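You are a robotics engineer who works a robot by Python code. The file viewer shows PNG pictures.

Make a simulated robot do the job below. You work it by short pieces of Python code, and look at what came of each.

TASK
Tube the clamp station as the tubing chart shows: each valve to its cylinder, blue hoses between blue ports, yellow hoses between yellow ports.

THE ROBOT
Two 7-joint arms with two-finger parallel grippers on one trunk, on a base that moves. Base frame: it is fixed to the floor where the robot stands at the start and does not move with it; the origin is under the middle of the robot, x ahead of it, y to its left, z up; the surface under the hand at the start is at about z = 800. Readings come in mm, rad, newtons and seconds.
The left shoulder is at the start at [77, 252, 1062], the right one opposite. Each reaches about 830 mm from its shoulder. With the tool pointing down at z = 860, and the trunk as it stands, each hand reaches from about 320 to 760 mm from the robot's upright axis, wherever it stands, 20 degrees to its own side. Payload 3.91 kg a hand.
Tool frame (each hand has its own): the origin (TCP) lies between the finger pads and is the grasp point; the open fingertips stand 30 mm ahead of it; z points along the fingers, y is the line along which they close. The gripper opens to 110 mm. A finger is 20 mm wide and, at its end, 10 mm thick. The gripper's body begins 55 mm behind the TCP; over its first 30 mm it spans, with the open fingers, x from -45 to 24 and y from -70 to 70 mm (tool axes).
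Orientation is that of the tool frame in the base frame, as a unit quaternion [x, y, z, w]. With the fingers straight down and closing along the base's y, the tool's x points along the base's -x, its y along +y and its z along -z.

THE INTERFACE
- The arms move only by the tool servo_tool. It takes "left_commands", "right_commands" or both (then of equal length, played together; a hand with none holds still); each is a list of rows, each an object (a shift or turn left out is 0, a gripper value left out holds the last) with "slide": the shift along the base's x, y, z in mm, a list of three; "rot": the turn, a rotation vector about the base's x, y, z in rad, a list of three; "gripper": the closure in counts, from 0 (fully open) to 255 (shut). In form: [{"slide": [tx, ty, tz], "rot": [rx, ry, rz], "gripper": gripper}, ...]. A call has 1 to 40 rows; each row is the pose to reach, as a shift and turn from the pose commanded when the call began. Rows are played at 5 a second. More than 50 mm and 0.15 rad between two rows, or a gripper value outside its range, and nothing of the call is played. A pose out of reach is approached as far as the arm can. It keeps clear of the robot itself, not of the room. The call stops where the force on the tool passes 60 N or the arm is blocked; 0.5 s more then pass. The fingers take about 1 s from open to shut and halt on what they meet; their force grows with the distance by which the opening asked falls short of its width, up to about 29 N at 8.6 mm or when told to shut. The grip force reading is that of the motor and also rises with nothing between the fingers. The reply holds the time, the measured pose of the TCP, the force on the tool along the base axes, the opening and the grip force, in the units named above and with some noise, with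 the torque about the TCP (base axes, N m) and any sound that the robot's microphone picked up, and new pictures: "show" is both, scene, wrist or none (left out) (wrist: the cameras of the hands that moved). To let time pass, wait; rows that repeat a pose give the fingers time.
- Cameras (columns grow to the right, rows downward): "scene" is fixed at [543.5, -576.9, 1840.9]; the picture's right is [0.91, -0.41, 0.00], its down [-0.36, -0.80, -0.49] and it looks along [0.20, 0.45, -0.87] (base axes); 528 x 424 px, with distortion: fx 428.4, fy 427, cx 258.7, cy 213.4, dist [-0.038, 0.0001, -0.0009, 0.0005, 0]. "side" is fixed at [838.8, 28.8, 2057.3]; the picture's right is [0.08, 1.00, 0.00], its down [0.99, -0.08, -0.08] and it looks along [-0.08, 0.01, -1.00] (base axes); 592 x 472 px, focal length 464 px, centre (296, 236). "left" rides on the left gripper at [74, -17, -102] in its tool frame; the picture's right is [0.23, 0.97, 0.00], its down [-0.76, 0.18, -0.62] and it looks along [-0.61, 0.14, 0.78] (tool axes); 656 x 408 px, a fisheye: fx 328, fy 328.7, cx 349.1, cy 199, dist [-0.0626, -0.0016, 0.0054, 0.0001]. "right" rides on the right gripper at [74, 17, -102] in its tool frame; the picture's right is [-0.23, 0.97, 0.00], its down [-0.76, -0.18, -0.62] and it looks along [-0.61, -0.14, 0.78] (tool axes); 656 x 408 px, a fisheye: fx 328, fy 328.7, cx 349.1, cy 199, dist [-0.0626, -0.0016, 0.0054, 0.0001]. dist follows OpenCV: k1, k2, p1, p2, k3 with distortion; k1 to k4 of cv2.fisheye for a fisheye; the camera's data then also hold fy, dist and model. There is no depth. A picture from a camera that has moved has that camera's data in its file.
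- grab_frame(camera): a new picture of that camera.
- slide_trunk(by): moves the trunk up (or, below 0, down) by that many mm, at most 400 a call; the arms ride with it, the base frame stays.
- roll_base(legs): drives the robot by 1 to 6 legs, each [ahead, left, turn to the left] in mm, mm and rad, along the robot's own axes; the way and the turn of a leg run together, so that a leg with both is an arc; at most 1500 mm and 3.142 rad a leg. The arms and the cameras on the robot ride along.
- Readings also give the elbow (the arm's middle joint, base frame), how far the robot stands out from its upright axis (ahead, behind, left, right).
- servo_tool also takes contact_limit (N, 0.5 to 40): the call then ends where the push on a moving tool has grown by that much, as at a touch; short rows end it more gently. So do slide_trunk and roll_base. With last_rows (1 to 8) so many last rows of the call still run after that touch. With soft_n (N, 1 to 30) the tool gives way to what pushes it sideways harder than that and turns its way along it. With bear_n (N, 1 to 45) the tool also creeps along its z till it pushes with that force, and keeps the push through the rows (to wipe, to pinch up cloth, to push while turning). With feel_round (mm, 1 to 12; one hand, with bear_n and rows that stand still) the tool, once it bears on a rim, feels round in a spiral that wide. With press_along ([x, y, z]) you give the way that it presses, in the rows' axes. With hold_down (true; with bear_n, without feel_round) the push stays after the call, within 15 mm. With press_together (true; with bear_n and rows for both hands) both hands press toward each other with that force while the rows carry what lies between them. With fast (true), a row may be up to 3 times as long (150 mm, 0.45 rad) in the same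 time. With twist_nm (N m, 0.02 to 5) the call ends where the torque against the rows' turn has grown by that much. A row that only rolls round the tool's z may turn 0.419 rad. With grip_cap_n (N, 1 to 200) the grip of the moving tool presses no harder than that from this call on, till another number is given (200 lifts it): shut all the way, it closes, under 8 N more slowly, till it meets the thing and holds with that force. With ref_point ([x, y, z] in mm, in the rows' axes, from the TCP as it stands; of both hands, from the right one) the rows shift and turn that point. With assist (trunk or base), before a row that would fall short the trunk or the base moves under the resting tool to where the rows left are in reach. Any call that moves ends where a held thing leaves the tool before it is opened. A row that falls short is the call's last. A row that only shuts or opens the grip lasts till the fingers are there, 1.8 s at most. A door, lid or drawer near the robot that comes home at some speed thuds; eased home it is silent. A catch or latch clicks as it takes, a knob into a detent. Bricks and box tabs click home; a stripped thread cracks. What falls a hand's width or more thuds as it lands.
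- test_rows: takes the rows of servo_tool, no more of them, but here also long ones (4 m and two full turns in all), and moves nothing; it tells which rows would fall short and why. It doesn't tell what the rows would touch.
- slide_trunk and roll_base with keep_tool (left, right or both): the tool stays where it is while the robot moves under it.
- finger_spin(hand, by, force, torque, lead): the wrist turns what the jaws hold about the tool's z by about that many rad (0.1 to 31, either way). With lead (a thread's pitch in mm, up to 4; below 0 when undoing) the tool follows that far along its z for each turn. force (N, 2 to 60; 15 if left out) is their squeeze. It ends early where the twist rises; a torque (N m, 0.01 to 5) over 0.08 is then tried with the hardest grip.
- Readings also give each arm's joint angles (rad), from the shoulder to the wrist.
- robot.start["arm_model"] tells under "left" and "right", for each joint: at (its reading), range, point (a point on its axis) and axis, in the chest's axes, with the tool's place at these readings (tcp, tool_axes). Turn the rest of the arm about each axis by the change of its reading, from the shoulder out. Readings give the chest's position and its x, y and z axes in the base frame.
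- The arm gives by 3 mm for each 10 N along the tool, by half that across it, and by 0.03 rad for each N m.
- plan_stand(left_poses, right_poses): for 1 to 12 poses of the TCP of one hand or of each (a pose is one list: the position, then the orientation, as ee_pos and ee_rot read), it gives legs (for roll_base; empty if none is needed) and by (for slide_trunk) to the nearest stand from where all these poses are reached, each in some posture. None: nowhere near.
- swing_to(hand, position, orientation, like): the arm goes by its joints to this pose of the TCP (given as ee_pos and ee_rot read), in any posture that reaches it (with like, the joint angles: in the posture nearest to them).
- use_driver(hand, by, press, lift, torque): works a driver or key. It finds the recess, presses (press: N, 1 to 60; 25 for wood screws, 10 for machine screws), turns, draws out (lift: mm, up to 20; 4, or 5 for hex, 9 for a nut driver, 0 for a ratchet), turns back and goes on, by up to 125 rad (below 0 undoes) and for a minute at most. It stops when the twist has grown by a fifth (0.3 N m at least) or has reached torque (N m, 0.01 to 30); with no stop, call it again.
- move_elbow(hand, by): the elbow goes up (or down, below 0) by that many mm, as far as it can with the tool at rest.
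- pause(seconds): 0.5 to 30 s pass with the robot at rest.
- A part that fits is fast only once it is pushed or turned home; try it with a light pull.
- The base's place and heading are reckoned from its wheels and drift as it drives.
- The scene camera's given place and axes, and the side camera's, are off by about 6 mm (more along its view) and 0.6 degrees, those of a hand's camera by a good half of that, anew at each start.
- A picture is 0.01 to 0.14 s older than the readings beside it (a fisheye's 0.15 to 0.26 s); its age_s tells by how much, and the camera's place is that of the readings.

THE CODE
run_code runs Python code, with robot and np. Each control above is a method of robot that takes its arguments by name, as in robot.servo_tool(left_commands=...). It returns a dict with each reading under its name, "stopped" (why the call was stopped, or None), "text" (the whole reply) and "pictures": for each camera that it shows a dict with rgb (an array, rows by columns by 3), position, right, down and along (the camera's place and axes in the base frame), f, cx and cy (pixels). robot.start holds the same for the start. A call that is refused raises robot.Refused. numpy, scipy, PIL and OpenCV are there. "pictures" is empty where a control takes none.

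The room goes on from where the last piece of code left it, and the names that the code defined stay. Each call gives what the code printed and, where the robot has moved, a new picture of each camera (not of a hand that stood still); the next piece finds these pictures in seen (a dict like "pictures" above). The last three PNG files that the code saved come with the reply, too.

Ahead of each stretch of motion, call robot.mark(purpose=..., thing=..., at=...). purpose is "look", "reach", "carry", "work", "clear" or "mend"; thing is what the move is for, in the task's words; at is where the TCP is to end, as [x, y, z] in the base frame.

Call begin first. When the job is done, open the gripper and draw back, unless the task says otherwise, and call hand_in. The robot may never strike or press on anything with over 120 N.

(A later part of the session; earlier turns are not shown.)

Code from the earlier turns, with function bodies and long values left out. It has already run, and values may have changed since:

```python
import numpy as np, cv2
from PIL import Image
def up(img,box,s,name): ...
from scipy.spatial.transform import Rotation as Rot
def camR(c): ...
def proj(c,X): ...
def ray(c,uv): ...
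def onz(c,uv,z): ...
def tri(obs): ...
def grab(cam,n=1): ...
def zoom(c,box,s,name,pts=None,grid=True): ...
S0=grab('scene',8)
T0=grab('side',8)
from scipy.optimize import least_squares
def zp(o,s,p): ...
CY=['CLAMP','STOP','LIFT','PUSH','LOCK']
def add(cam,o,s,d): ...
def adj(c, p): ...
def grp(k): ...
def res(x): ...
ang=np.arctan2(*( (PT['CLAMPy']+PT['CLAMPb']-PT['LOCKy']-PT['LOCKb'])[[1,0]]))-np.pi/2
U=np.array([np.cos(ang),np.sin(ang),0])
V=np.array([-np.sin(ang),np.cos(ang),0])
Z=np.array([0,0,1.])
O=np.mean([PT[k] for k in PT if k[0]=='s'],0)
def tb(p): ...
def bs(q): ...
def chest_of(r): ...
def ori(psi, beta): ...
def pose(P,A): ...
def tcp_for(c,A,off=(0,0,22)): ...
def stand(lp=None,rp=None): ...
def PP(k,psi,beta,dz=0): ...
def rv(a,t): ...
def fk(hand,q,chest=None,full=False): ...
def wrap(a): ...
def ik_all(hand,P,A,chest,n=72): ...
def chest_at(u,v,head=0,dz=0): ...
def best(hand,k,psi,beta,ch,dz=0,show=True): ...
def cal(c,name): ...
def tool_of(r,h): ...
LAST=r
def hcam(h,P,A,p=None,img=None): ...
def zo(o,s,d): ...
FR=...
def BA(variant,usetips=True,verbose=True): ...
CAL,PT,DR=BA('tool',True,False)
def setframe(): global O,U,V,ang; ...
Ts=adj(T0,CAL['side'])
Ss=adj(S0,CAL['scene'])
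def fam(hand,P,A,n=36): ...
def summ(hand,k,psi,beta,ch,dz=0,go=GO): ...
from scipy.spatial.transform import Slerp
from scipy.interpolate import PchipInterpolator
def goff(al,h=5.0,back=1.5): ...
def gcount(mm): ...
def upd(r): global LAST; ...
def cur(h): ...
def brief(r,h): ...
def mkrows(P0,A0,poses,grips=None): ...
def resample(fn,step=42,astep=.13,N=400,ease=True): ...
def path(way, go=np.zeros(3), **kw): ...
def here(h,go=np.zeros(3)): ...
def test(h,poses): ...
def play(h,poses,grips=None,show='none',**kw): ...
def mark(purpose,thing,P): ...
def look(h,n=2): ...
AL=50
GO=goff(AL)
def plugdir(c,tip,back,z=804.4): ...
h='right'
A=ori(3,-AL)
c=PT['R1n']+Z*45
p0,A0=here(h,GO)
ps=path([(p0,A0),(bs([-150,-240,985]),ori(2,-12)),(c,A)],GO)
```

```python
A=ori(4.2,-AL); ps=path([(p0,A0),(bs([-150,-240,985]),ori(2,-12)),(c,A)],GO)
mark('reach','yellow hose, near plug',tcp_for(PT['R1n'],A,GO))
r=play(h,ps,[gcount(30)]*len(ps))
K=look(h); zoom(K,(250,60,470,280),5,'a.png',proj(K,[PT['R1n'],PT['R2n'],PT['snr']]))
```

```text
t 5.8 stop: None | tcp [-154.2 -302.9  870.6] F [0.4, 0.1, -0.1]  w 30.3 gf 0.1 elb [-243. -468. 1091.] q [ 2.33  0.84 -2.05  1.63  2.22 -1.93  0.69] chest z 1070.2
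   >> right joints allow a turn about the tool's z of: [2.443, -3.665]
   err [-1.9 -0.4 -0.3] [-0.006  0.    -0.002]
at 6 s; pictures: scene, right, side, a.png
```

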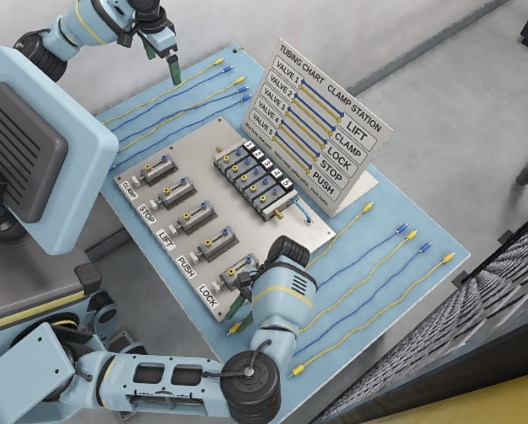

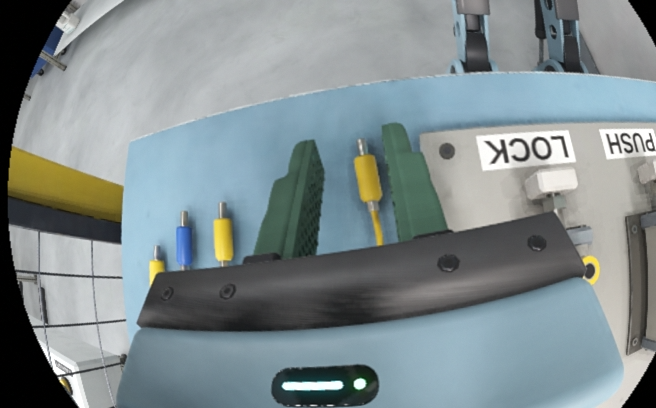

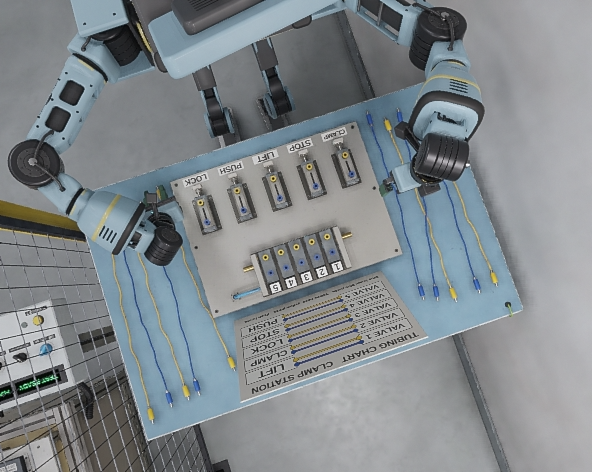

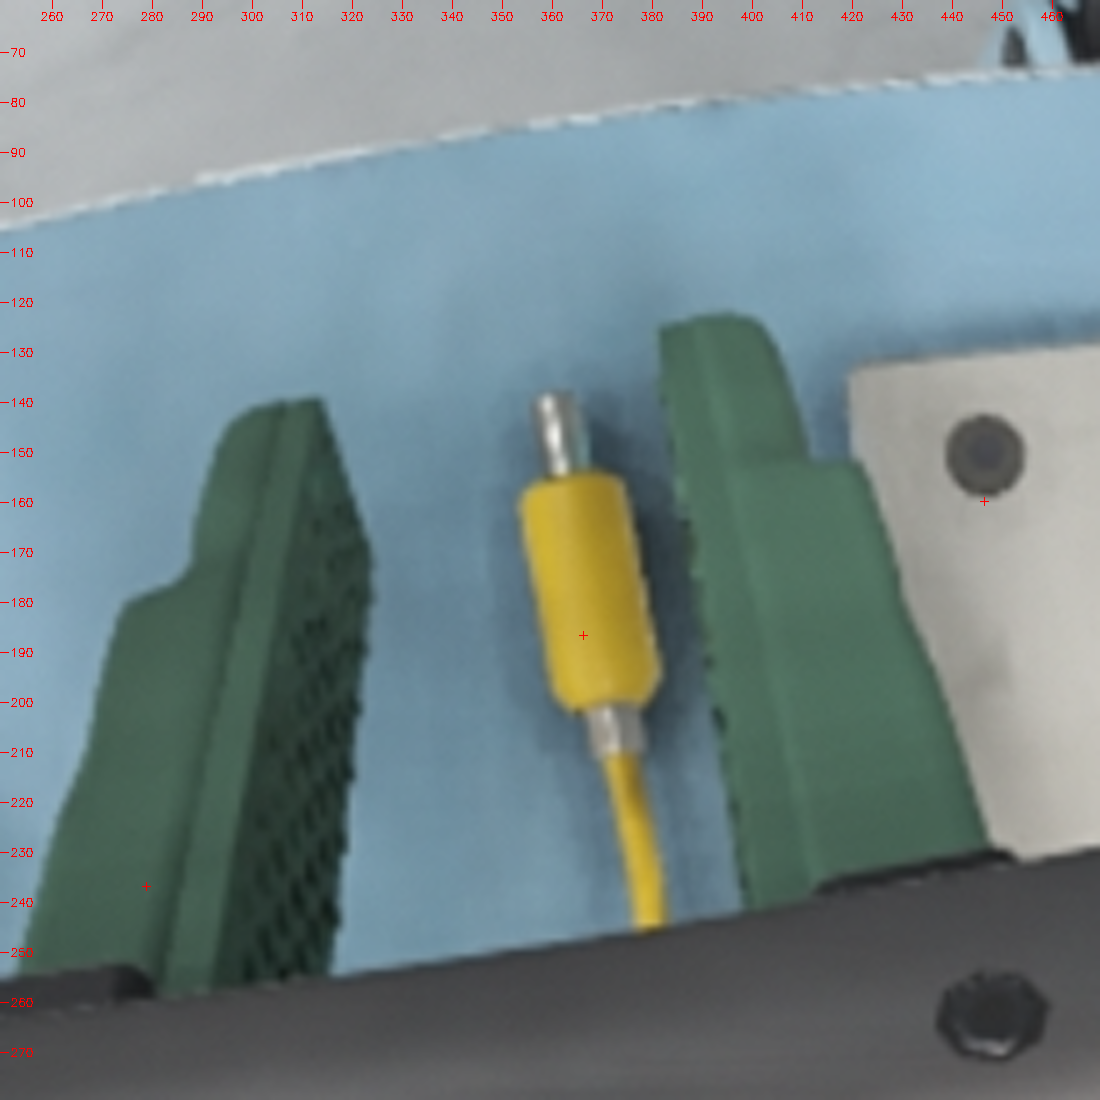

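```python
print(r['text'])
g=K['given']; P,A=K['tool']
print((A.T@(g['position']-P)).round(2),(camR(g)@A).round(4))
print(proj(g,[PT['R1n'],PT['snr'],PT['R2n'],PT['R3n']]),proj(K,[PT['R1n'],PT['snr'],PT['R2n'],PT['R3n']]))
g2=r['pictures']; print(g2.keys())
zoom(K,(130,100,630,330),3,'a.png',proj(K,[PT[k] for k in ('R1n','R2n','R3n','R4n','R5n','snr','LOCKy')]))
print(seen['right']['position'],g['position'],seen['right']['age_s'])
```

```text
t: 5.8
left_ee_pos: [663.8, 297.1, 1112.3]
left_ee_rot: [-0.126, 0.992, 0.001, 0.002]
left_force: [0.0, -0.3, 0.4]
left_moment: [-0.04, 0.01, -0.03]
left_grip_width: 109.8
left_finger_force: 0.1
left_joint angles: [2.482, 0.489, -1.393, 1.031, 1.672, -2.016, 0.595]
left_elbow: [394.2, 362.2, 1169.2]
right_ee_pos: [607.3, -303.3, 870.6]
right_ee_rot: [-0.139, 0.895, -0.068, -0.418]
right_force: [0.4, 0.1, -0.1]
right_moment: [-0.02, -0.03, 0.02]
right_grip_width: 30.3
right_finger_force: 0.1
right_joint angles: [2.327, 0.84, -2.046, 1.63, 2.225, -1.929, 0.693]
right_elbow: [559.9, -485.1, 1091.2]
right joints allow a turn about the tool's z of: [2.443, -3.665]
trunk travel left (down, up): [-325.0, 189.0]
robot x, y, heading: [133.2, -99.1, 0.253]
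stands out: [663.0, 312.0, 454.0, 560.0]
chest position: [193.3, -83.9, 1070.2]
chest axes: [[0.8175, 0.2096, -0.5365], [-0.2483, 0.9687, 0.0], [0.5197, 0.1333, 0.8439]]
[ 74.27  16.82 -99.35] [[-0.2263  0.9741 -0.0011]
 [-0.7612 -0.1775 -0.6236]
 [-0.6076 -0.1402  0.7817]]
[[365.41571046 189.8189157 ]
 [446.96106157 162.15880486]
 [276.89083865 240.90314262]
 [219.09997282 251.10859826]] [[366.25829404 186.65557362]
 [446.46529186 159.72618184]
 [278.8174935  236.80069047]
 [221.47643994 246.99931683]]
dict_keys([])
[ 629.2 -277.9  991.2] [ 629.2 -277.9  991.2] 0.178
at 6 s; pictures: a.png
```

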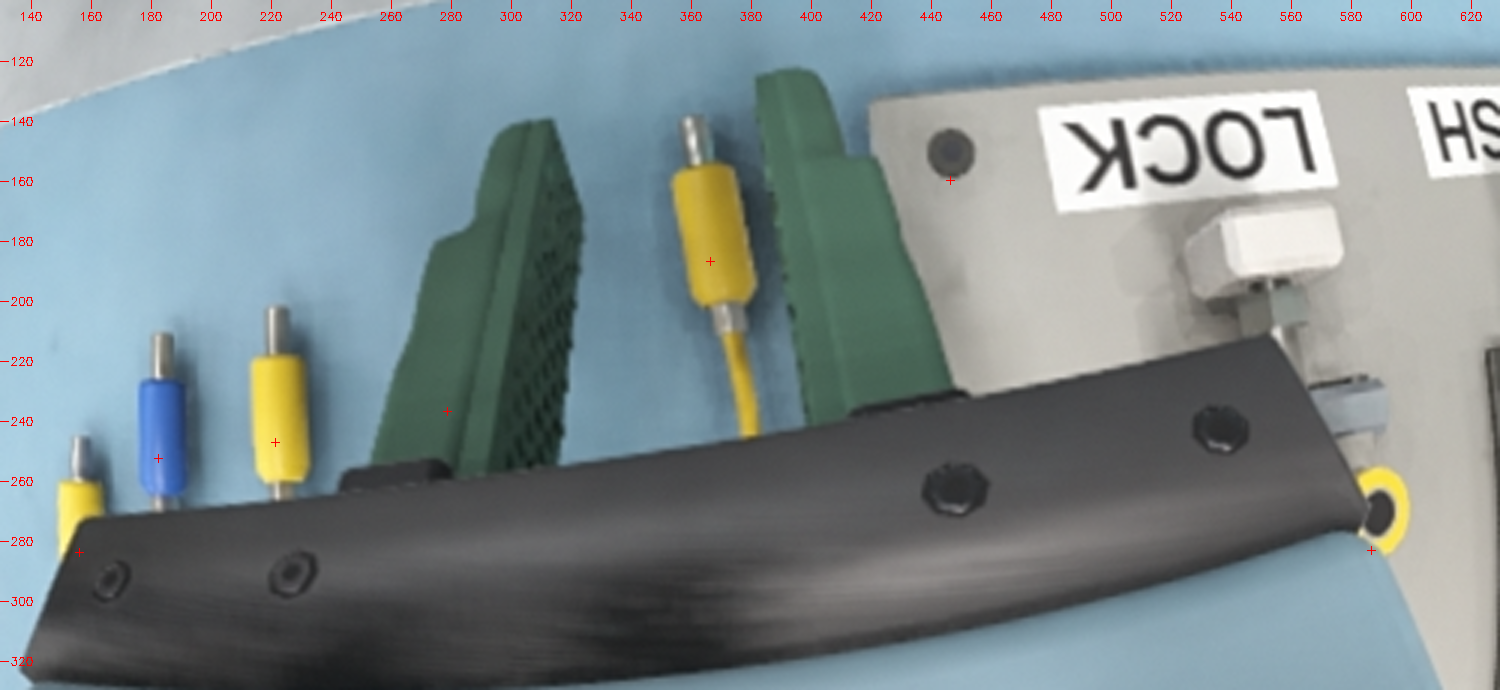

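```python
o=zo((250,60),5,{'R1n':(589,592),'snr':(985,455)}); o.update(zo((130,100),3,{'R3n':(280,418),'R4n':(162,437),'LOCKy':(1380,511)}))
FR.append(dict(cam='right',c=K['given'],st=1,tool=K['tool'],obs=o,sg=.5))
for v,t in (('tool',True),('tool',False),('given',False)):
    c_,p_,d_=BA(v,t); print([p_[k].round(1) for k in ('R1n','CLAMPb','LOCKy','3b')])
f=lambda p:tb(onz(K,zp((250,60),5,p),804.4)[0]).round(1)
print('tip',f((552,392)),'front',f((572,480)),f((521,490)),f((623,478)),'back',f((610,705)),'ferrule',f((617,752)),'stem',f((533,430)),f((578,428)),'hose',f((633,900)),f((662,895)))
```

```text
tool True cost 88.07503968808129 z [812.4 807.2 866.8 863.5] drift [-0.394 -1.277 -0.   ] tip [ 9.41 27.27]
   side [ 0.11  0.37 -2.34] [-0.0018  0.0102  0.0073]
   scene [ 1.17  1.61 -0.05] [ 0.001  -0.0085  0.0077]
   right [-0.61  2.38 -3.72] [ 0.0027  0.0002 -0.0024]
   left [-0.3   2.04 -3.04] [ 0.0007 -0.0009  0.0043]
  frame errs [[-0.06, 0.048, 0.123, -0.0, -0.0, 0.0], [0.024, -0.279, 0.05, 0.001, 0.001, -0.001], [0.019, -0.035, -0.447, 0.0, 0.0, 0.0], [0.048, -0.109, -0.058, 0.0, -0.001, 0.001], [-0.047, 0.56, -0.127, -0.0, -0.0, 0.001]]
[array([ 589.9, -307.7,  807.2]), array([590.4, 210.6, 863.5]), array([ 631.4, -190. ,  863.5]), array([809.8,  57.6, 866.8])]
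tool False cost 77.24151995177522 z [815.4 810.2 869.7 866.3] drift [-0.958 -0.445 -0.001] tip [10. 30.]
   side [ 0.3  -2.52 -2.24] [-0.0016  0.0104  0.0061]
   scene [-1.33  0.77  0.02] [ 0.0013 -0.009   0.0065]
   right [-0.35  0.69 -6.45] [ 0.0006  0.0005 -0.003 ]
   left [ 0.09  1.14 -6.56] [0.     0.0003 0.0035]
  frame errs [[-0.024, 0.001, 0.208, -0.0, -0.0, 0.0], [-0.018, -0.183, 0.072, 0.001, 0.001, -0.001], [0.025, 0.018, -0.247, 0.0, 0.0, -0.0], [0.003, 0.109, -0.081, -0.001, -0.001, -0.0], [0.008, 0.068, -0.011, 0.0, -0.0, 0.0]]
[array([ 588.4, -306.9,  810.2]), array([588.1, 210. , 866.3]), array([ 629.6, -189.4,  866.3]), array([807.3,  57.8, 869.7])]
given False cost 87.32786289350263 z [813.6 808.3 868.  864.6] drift [-0.144  1.513 -0.001] tip [10. 30.]
   side [-1.08 -2.6   1.47] [-0.0008  0.0117  0.0083]
   scene [-3.    1.96  3.44] [ 0.0014 -0.0088  0.0088]
   right [-0.09  0.55 -5.7 ] [ 0.0005  0.0007 -0.0011]
   left [ 0.51 -1.38 -5.52] [0.0011 0.0017 0.0043]
  frame errs [[0.151, 0.04, 0.046, -0.0, -0.0, 0.001], [-0.171, -0.214, 0.75, 0.001, 0.001, -0.001], [-0.138, -0.062, -0.066, 0.0, 0.0, -0.001], [0.507, 0.151, -0.445, -0.002, -0.0, -0.0], [-0.12, 0.05, -0.05, 0.0, -0.0, 0.001]]
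[array([ 586.1, -307.4,  808.3]), array([586.6, 208.7, 864.6]), array([ 627.4, -190.2,  864.6]), array([805.2,  56.2, 868. ])]
tip [-201.3 -305.4  804.4] front [-189.4 -303.9  804.4] [-188.9 -310.3  804.4] [-188.8 -297.7  804.4] back [-161.  -301.8  804.4] ferrule [-155.3 -301.4  804.4] stem [-196.6 -308.2  804.4] [-196.1 -302.6  804.4] hose [-137.8 -301.   804.4] [-138.1 -297.6  804.4]
at 6 s; pictures: none, as the robot has not moved
```

```python
FR.pop()
h='right'; A=ori(5,-AL); c=bs([-175.2,-302.9,804.4])
mark('reach','yellow hose, near plug',tcp_for(c,A,GO))
r=play(h,path([here(h,GO),(c+Z*8,A)],GO,step=20))
P1=tcp_for(c,A,GO)
ps=[(P1+Z*d,A) for d in (5,2,0,-2,-4,-3)]
r=play(h,ps,contact_limit=3,last_rows=1)
K=look(h); zoom(K,(250,60,470,280),5,'a.png',proj(K,[c]))
print(tb(here(h,GO)[0]))
```

```text
t 6.8 stop: None | tcp [-155.7 -301.9  833.2] F [0.1, -0.4, -0.7]  w 30.3 gf 0.2 elb [-237. -464. 1072.] q [ 2.25  0.82 -2.05  1.61  2.17 -1.87  0.66] chest z 1070.2
   >> right joints allow a turn about the tool's z of: [2.443, -3.665]
   err [ 2.1 -0.  -0.7] [ 0.006  0.001 -0.004]
t 8.7 stop: None | tcp [-159.2 -300.4  827.1] F [0.5, -0.3, 0.7]  w 30.3 gf 0.1 elb [-232. -465. 1069.] q [ 2.24  0.82 -2.05  1.62  2.16 -1.87  0.66] chest z 1070.2
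   >> right joints allow a turn about the tool's z of: [2.443, -3.665]
   >> a touch in row 4; it went on from row 6
   err [-1.7  0.6  4.2] [-0.001  0.005  0.006]
[-176.82075212 -302.03426145  805.69726105]
at 9 s; pictures: scene, right, side, a.png
```

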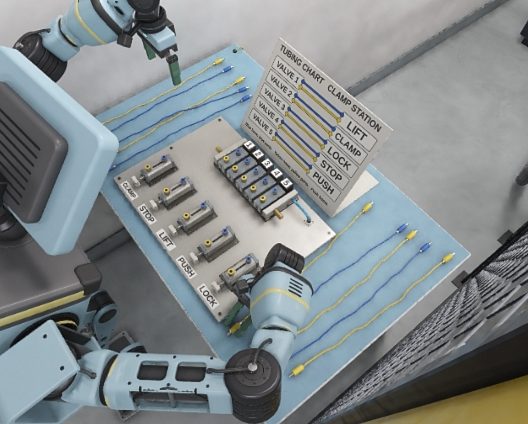

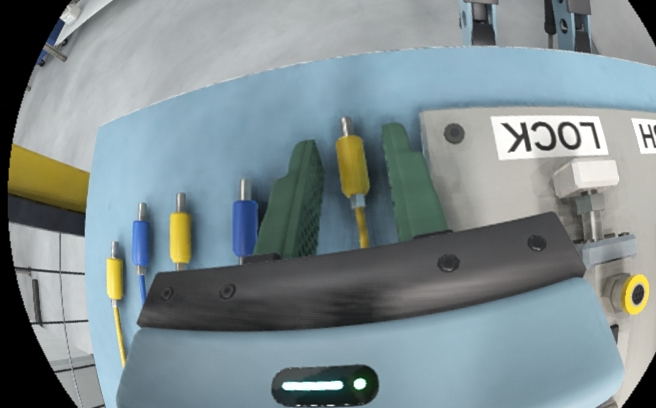

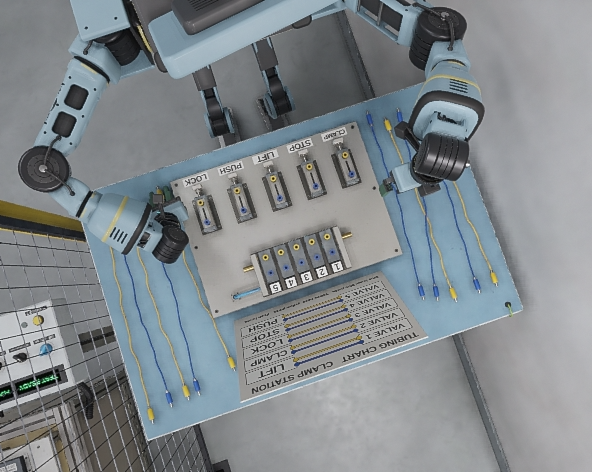

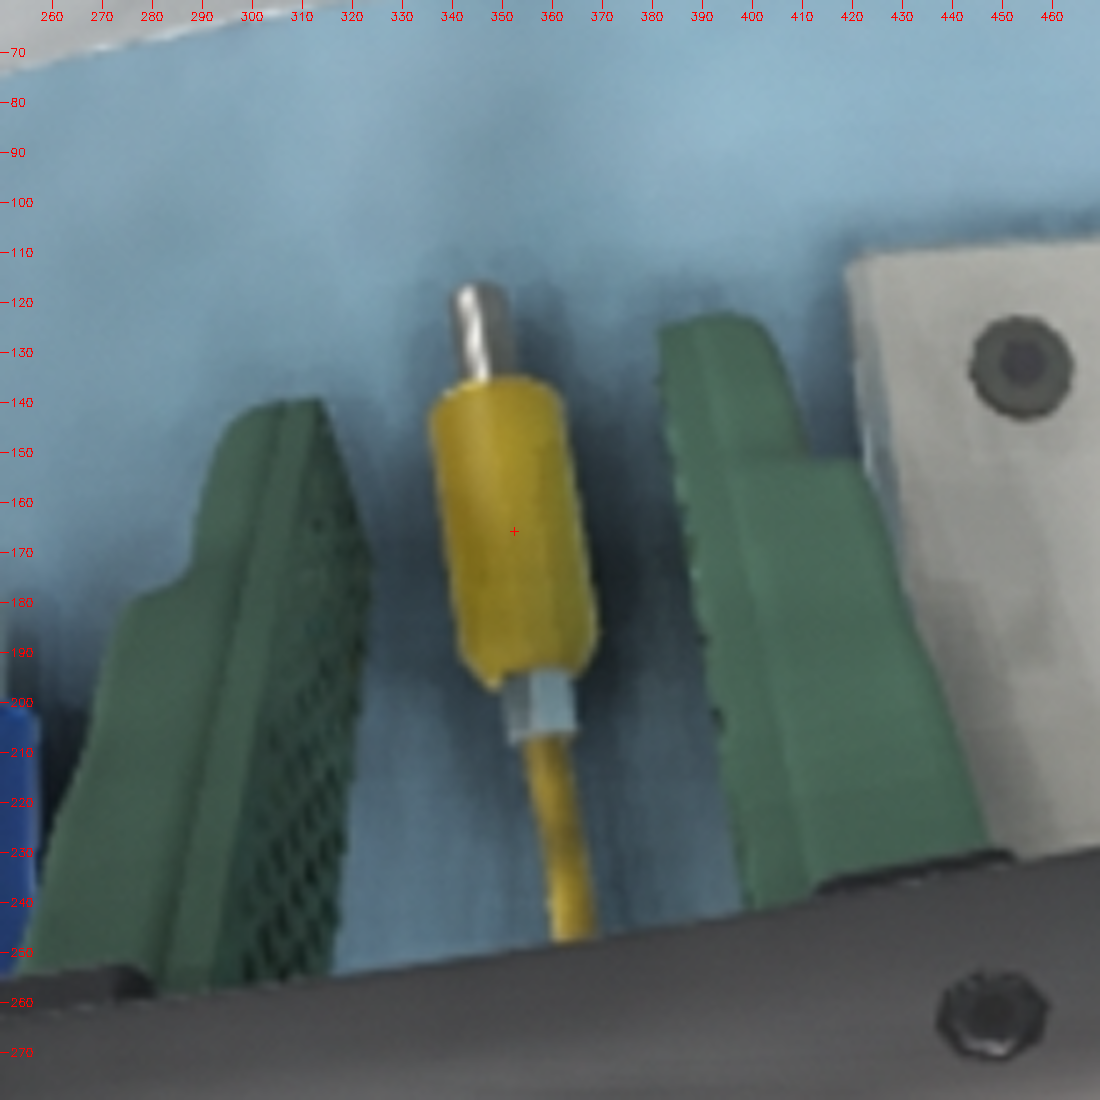

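```python
r=upd(robot.servo_tool(right_commands=[{'gripper':255}])); brief(r,h)
K=look(h); KG=K; zoom(K,(290,90,420,250),7,'a.png')
```

```text
t 9.5 stop: None | tcp [-159.2 -300.4  827.1] F [-0.2, 0.2, -0.3] [-0.23, -0.01, 0.24] w 11.8 gf 29.5 elb [-234. -468. 1067.] q [ 2.24  0.82 -2.05  1.62  2.16 -1.87  0.66] chest z 1070.2
   >> right joints allow a turn about the tool's z of: [2.443, -3.665]
at 10 s; pictures: scene, right, side, a.png
```

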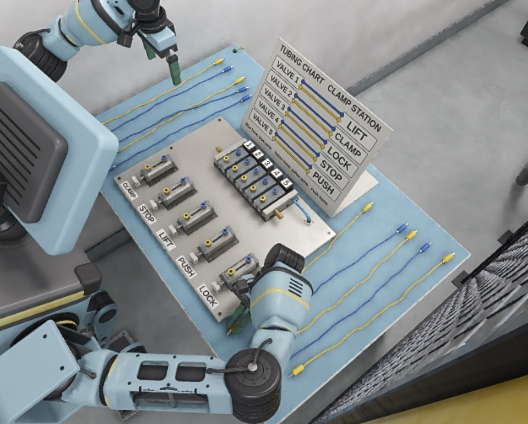

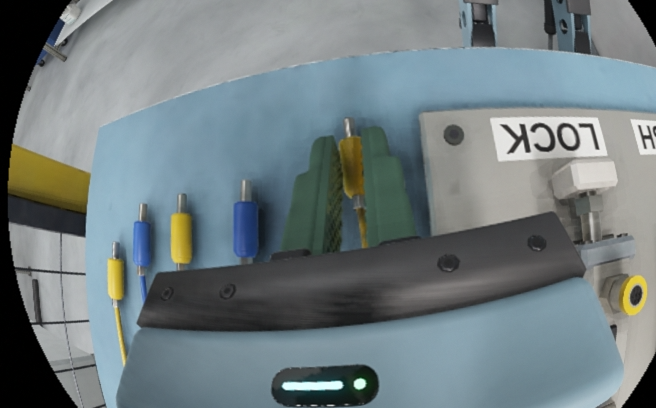

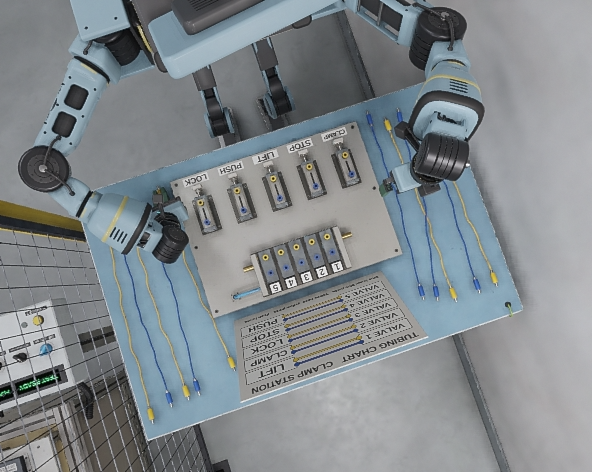

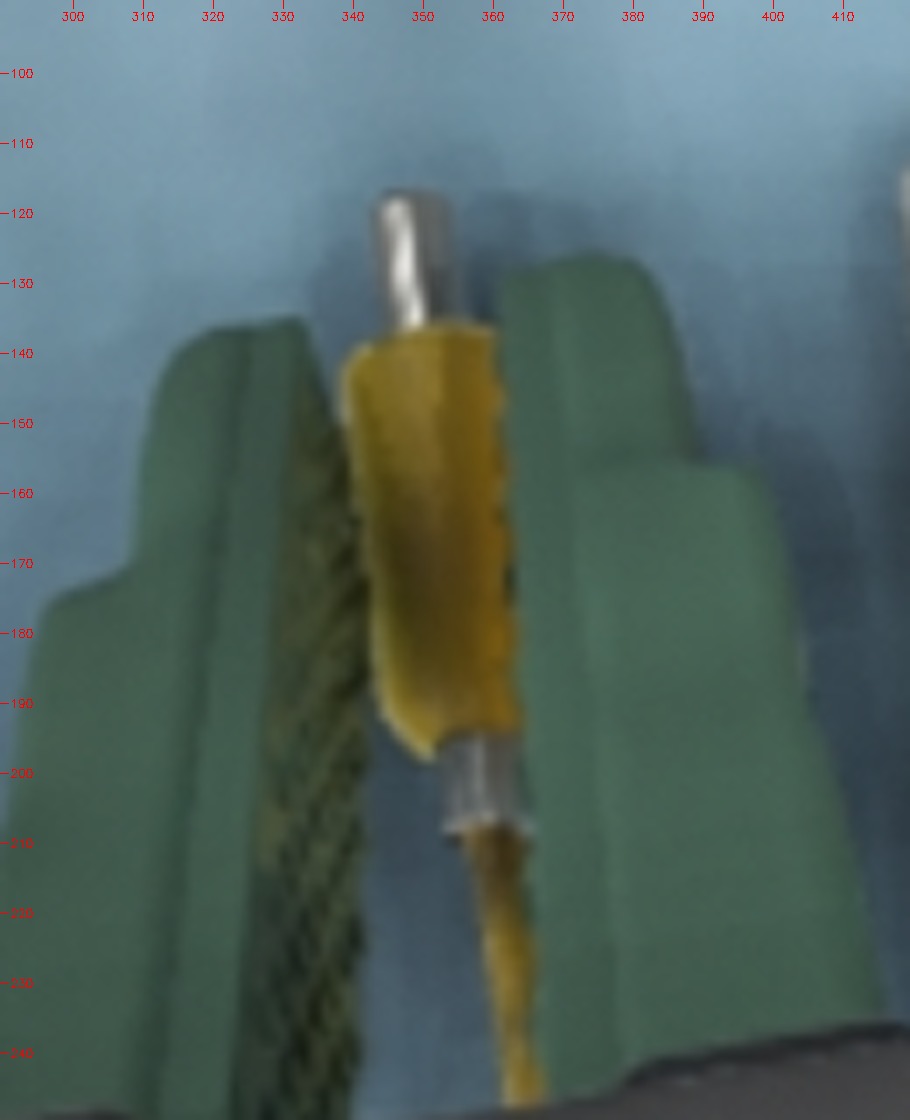

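```python
h='right'
p0,A0=here(h,GO)
way=[(p0,A0),(p0+Z*35-U*10,ori(5,-46)),(bs([-222,-318,905]),ori(0,-15))]
ps=path(way,GO); ok=test(h,ps)
fam('right',*ps[-1])
if ok:
    mark('carry','yellow hose to LOCK yellow port',tcp_for(PT['LOCKy']+Z*14,ori(-30,40),GO))
    r=play(h,ps)
    K=look(h); zoom(K,(290,90,420,250),7,'a.png')
```

```text
test 7 every row is in reach
    [ 0.28  2.42  0.13  2.26  2.32 -1.12  0.59] 0.15 [-381. -459. 1293.]
    [ 0.24  2.27  0.24  2.26  2.22 -1.24  0.71] 0.25 [-383. -492. 1258.]
    [ 0.15  2.13  0.39  2.26  2.13 -1.38  0.8 ] 0.25 [-382. -519. 1218.]
    [-0.    1.99  0.62  2.26  2.06 -1.52  0.88] 0.25 [-379. -539. 1174.]
    [ 2.83  1.26 -2.15  2.26  1.99 -1.66  0.95] 0.13 [-373. -551. 1128.]
    [-0.31  1.88  0.99  2.26  1.99 -1.66  0.95] 0.25 [-373. -551. 1128.]
    [ 2.32  1.3  -1.57  2.26  1.94 -1.81  1.02] 0.19 [-366. -555. 1081.]
    [-0.82  1.84  1.57  2.26  1.94 -1.81  1.02] 0.19 [-366. -555. 1081.]
    [ 1.8   1.26 -0.99  2.26  1.9  -1.97  1.08] 0.04 [-356. -551. 1034.]
t 11.2 stop: None | tcp [-219.1 -317.2  935.1] F [0.0, -0.1, -1.0]  w 11.8 gf 28.9 elb [-369. -553. 1104.] q [ 2.65  1.28 -1.91  2.26  1.99 -1.74  0.99] chest z 1064.4
   >> right joints allow a turn about the tool's z of: [1.92, -4.014]
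   err [0.6 1.  2.4] [ 0.003  0.001 -0.001]
at 11 s; pictures: scene, right, side, a.png
```

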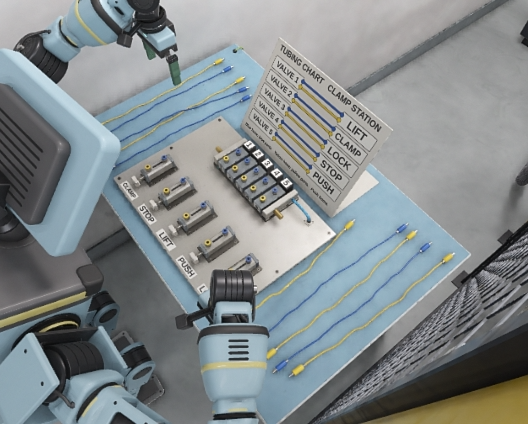

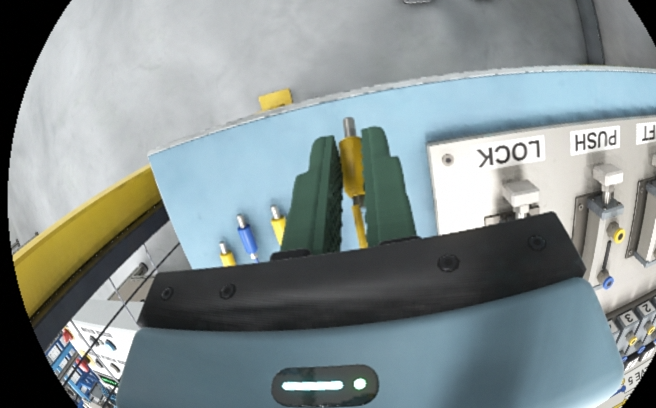

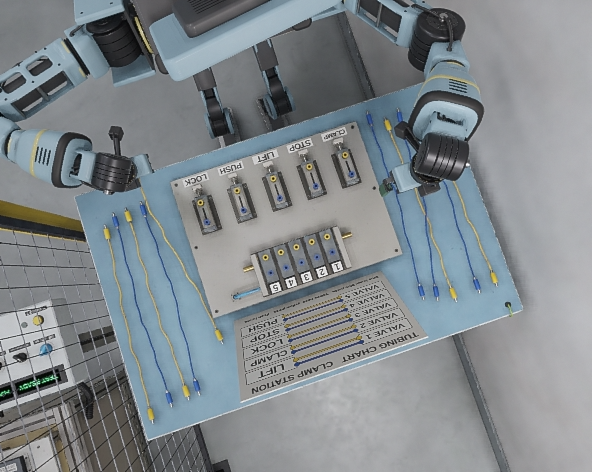

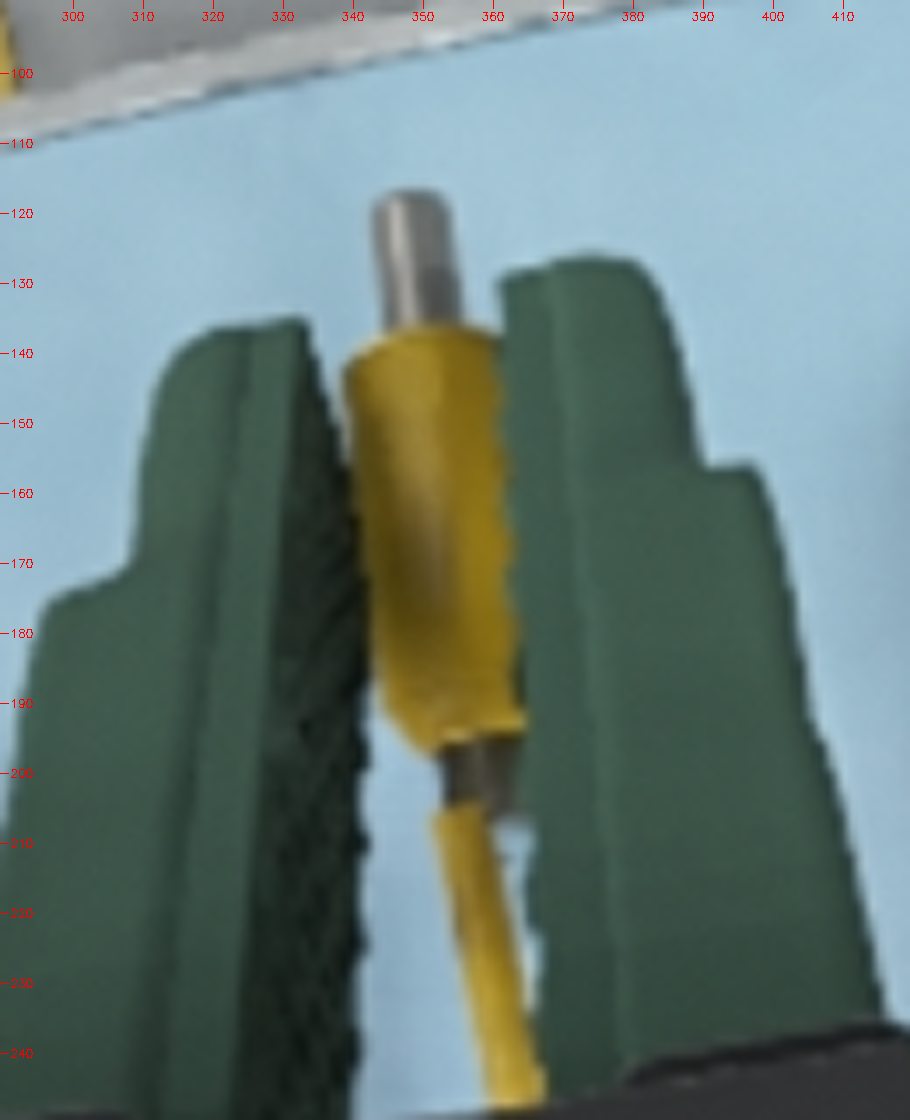

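```python
p0,A0=here(h,GO)
A=ori(-30,90-AL); c=PT['LOCKy']+Z*38
way=[(p0,A0),(bs([-150,-235,925]),ori(-20,18)),(c,A)]
ps=path(way,GO); ok=test(h,ps)
def circ(c,a,rad,n=24):
    a=a/np.linalg.norm(a); e1=np.cross(a,[.3,.5,.8]); e1/=np.linalg.norm(e1); e2=np.cross(a,e1)
    t=np.arange(n)*2*np.pi/n; return c+rad*(np.outer(np.cos(t),e1)+np.outer(np.sin(t),e2))
def overlay(K,box,s,name,curves):
    im=zoom(K,box,s,None)
    for X,col in curves:
        uv=proj(K,X); q=((uv-[max(box[0],0),max(box[1],0)]+.5)*s).astype(np.int32)
        for p in q: cv2.circle(im,(int(p[0]),int(p[1])),1,col,-1)
    Image.fromarray(im).save(name); return im
def plugcurves(K,go,al,col=(255,0,0)):
    P,A=K['tool']; a=A@np.array([np.cos(np.radians(al)),0,np.sin(np.radians(al))]); c=P+A@go
    return [(circ(c+a*26,a,2.8,12),col),(circ(c+a*14,a,6),col),(circ(c-a*14,a,6),col)]
if ok:
    r=play(h,ps)
    K=look(h); overlay(K,(280,60,430,230),7,'a.png',plugcurves(K,GO,AL)+[(circ(PT['LOCKy'],Z,8),(0,255,0)),(circ(PT['LOCKy'],Z,3,12),(0,255,0))])
    S=grab('scene',2); zoom(S,(150,170,400,400),4,'b.png')
```

```text
test 10 every row is in reach
t 13.7 stop: None | tcp [-120.5 -191.5  915.8] F [1.2, -0.5, -1.2]  w 11.7 gf 29.2 elb [-221. -422. 1159.] q [ 2.56  0.66 -1.98  2.43  1.14 -1.68  2.29] chest z 1068.5
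   >> right joints allow a turn about the tool's z of: [0.873, -5.411]
   err [ 0.3 -2.5 -0.1] [ 0.001 -0.006 -0.003]
at 14 s; pictures: scene, right, side, a.png, b.png
```

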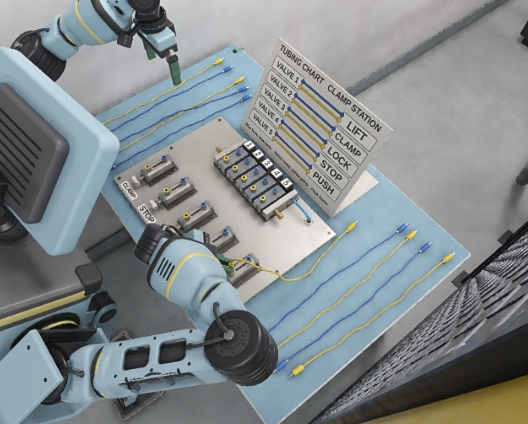

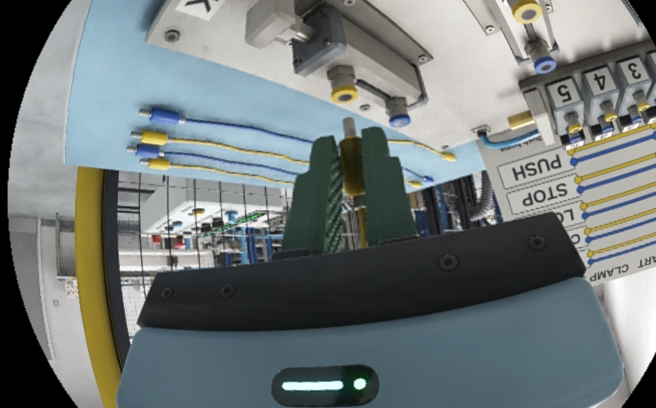

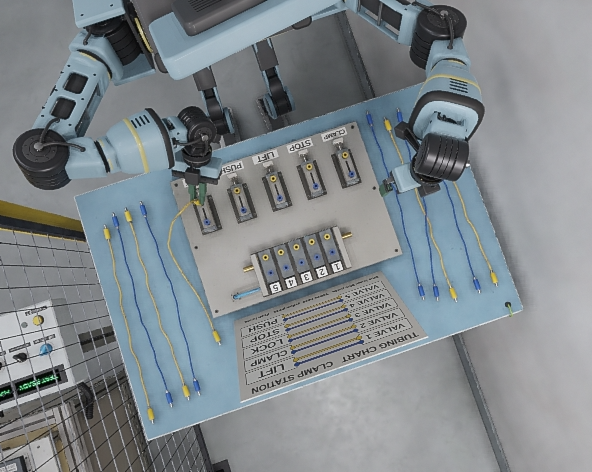

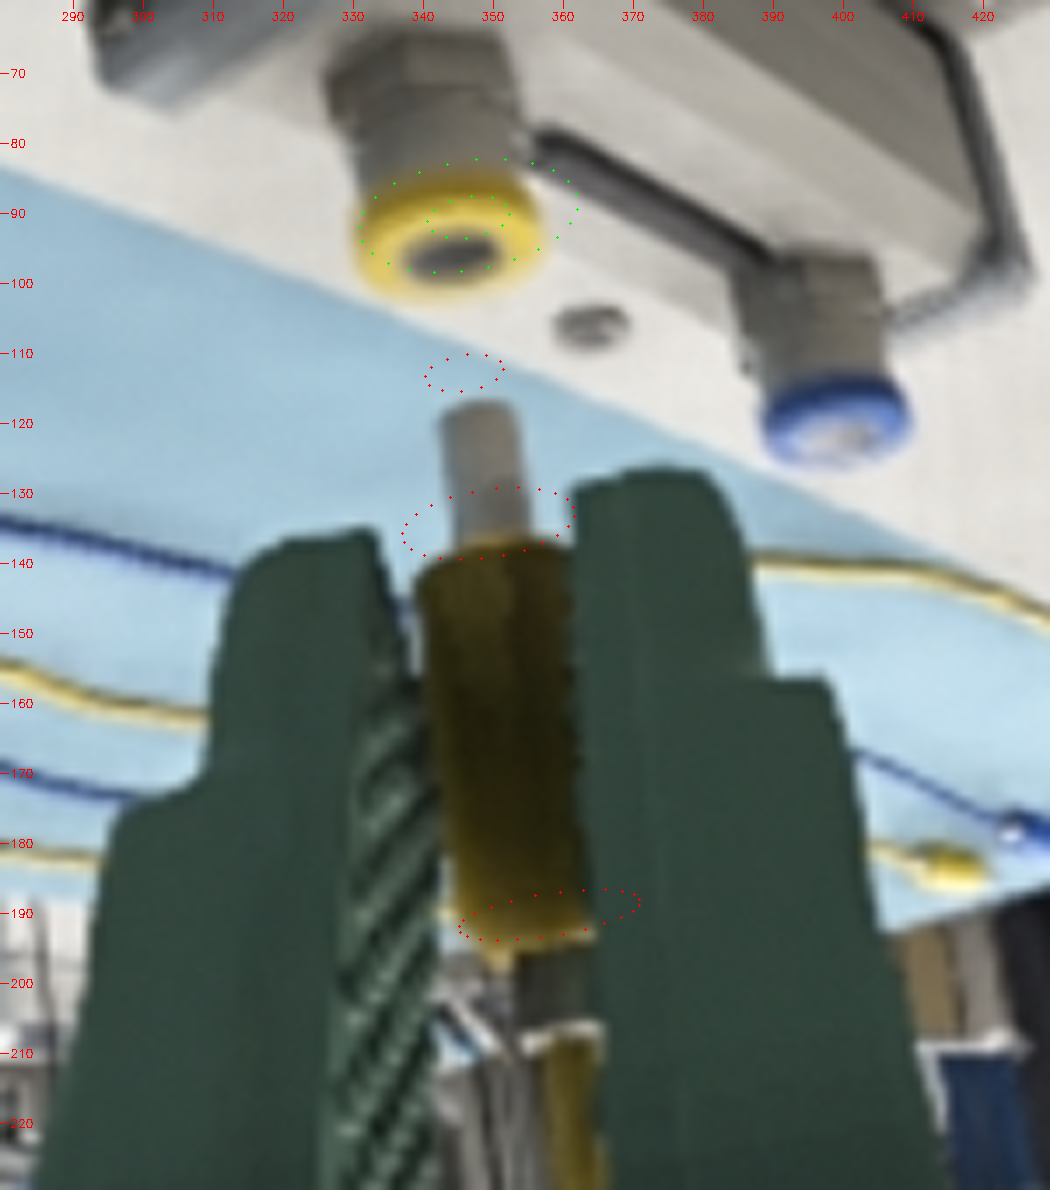

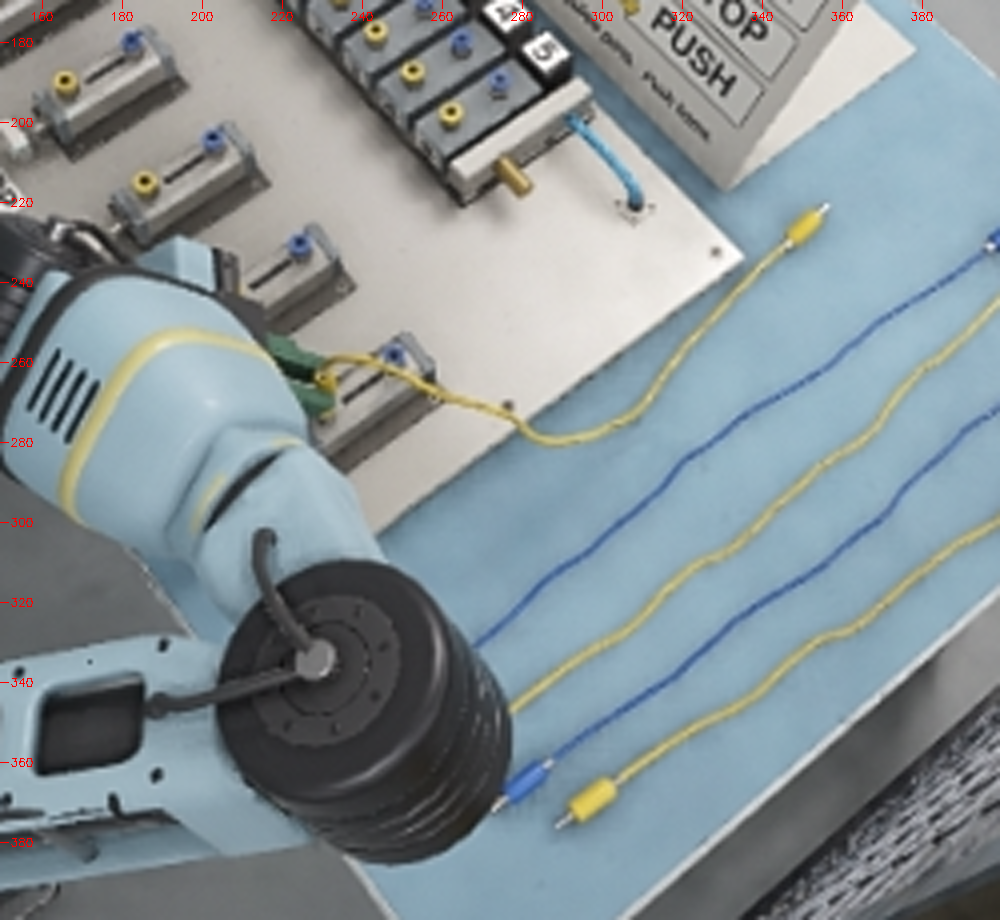

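```python
from scipy import ndimage as ndi
MAP={}
for i,k in enumerate(CY): MAP[k+'y']=np.array([-102,200-100*i,862.]); MAP[k+'b']=np.array([-48,200-100*i,862.])
for i in range(5): MAP['%dy'%(i+1)]=np.array([88,84-42*i,866.]); MAP['%db'%(i+1)]=np.array([130,84-42*i,866.])
for a,u in (('n',-180),('m',0),('f',180)):
    for b,v in (('l',255),('r',-255)): MAP['s'+a+b]=np.array([u,v,811.])
def findport(K,name,g,dist):
    img=K['rgb'].astype(np.float32); rad=7*K['f']/dist; R=int(rad*1.8+6); s=4
    x0,y0=int(g[0])-R,int(g[1])-R
    if x0<-R*.6 or y0<-R*.6 or x0+2*R>img.shape[1]+R*.6 or y0+2*R>img.shape[0]+R*.6: return None
    pad=cv2.copyMakeBorder(img,R,R,R,R,cv2.BORDER_REPLICATE)
    cr=cv2.resize(pad[y0+R:y0+3*R+1,x0+R:x0+3*R+1],None,fx=s,fy=s,interpolation=cv2.INTER_CUBIC)
    r_,g_,b_=cr[...,0],cr[...,1],cr[...,2]
    sc=(np.minimum(r_,g_)-b_) if name[-1]=='y' else (b_-np.maximum(g_,r_)-10)
    sc=ndi.gaussian_filter(sc,1); top=np.percentile(sc,97)
    if top<25: return None
    for fr in (.5,.4,.3,.6,.7):
        m=sc>top*fr; hole=ndi.binary_fill_holes(m)&~m; lab,n=ndi.label(hole); best=None
        for j in range(1,n+1):
            a=(lab==j); ar=a.sum()/s/s
            if ar<0.02*np.pi*rad**2 or ar>0.4*np.pi*rad**2: continue
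            yy,xx=np.nonzero(a); p=np.array([x0+(xx.mean()+.5)/s-.5,y0+(yy.mean()+.5)/s-.5]); d=np.linalg.norm(p-g)
            if best is None or d<best[0]: best=(d,p)
        if best: return best[1]
    return None
def detect(K,names_=None,maxd=420):
    out={}
    for k,q in MAP.items():
        if k[0]=='s' or (names_ and k not in names_): continue
        X=bs(q); d=np.linalg.norm(X-K['position'])
        if d>maxd or (X-K['position'])@K['along']<0.35*d: continue
        g=proj(K,X)[0]
        if not(3<g[0]<653 and 3<g[1]<330): continue
        p=findport(K,k,g,d)
        if p is not None: out[k]=p
    return out
def pnp(K,ob,sg=.4,st=3.,sr=.005,verbose=True):
    ks=list(ob); X=np.array([bs(MAP[k]) for k in ks]); uv=np.array([ob[k] for k in ks])
    def res(p): return np.r_[((proj(adj(K,p),X)-uv)/sg).ravel(),p[:3]/st,p[3:]/sr]
    s=least_squares(res,np.zeros(6),loss='soft_l1',x_scale=[1,1,1,.003,.003,.003]); K2=adj(K,s.x)
    if verbose:
        print('pnp shift',(tb(K2['position'])-tb(K['position'])).round(2),'rot',s.x[3:].round(4),{k:e.round(1).tolist() for k,e in zip(ks,proj(K2,X)-uv)})
    return K2
def seen_at(K,K2,X):
    # where a map point lies in the frame of this picture's tool reading
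    return K['position']+camR(K).T@(camR(K2)@(X-K2['position']))
KH=K
ob=detect(K); print({k:v.round(1) for k,v in ob.items()})
ob['smr']=np.array([364.0,106.2])
zoom(K,(130,0,656,180),3,'a.png',list(ob.values()))
K2=pnp(K,ob); print(tb(seen_at(K,K2,bs(MAP['LOCKy']))), tb(here(h,GO)[0]))
zoom(KG,(90,90,656,330),2.8,'b.png',proj(KG,[PT[k] for k in ('R2n','R3n','R4n','R5n','snr','LOCKy')]))
```

```text
{'PUSHb': array([545.2,  66.5]), 'LOCKy': array([343.9,  96.5])}
pnp shift [-0.44  1.65 -1.94] rot [-0.0054  0.0022  0.0004] {'PUSHb': [-0.0, -0.0], 'LOCKy': [-0.0, -0.1], 'smr': [0.1, 0.2]}
[-102.0669183  -201.5534123   863.11286671] [-101.83477904 -202.29042754  898.35099003]
at 14 s; pictures: a.png, b.png
```

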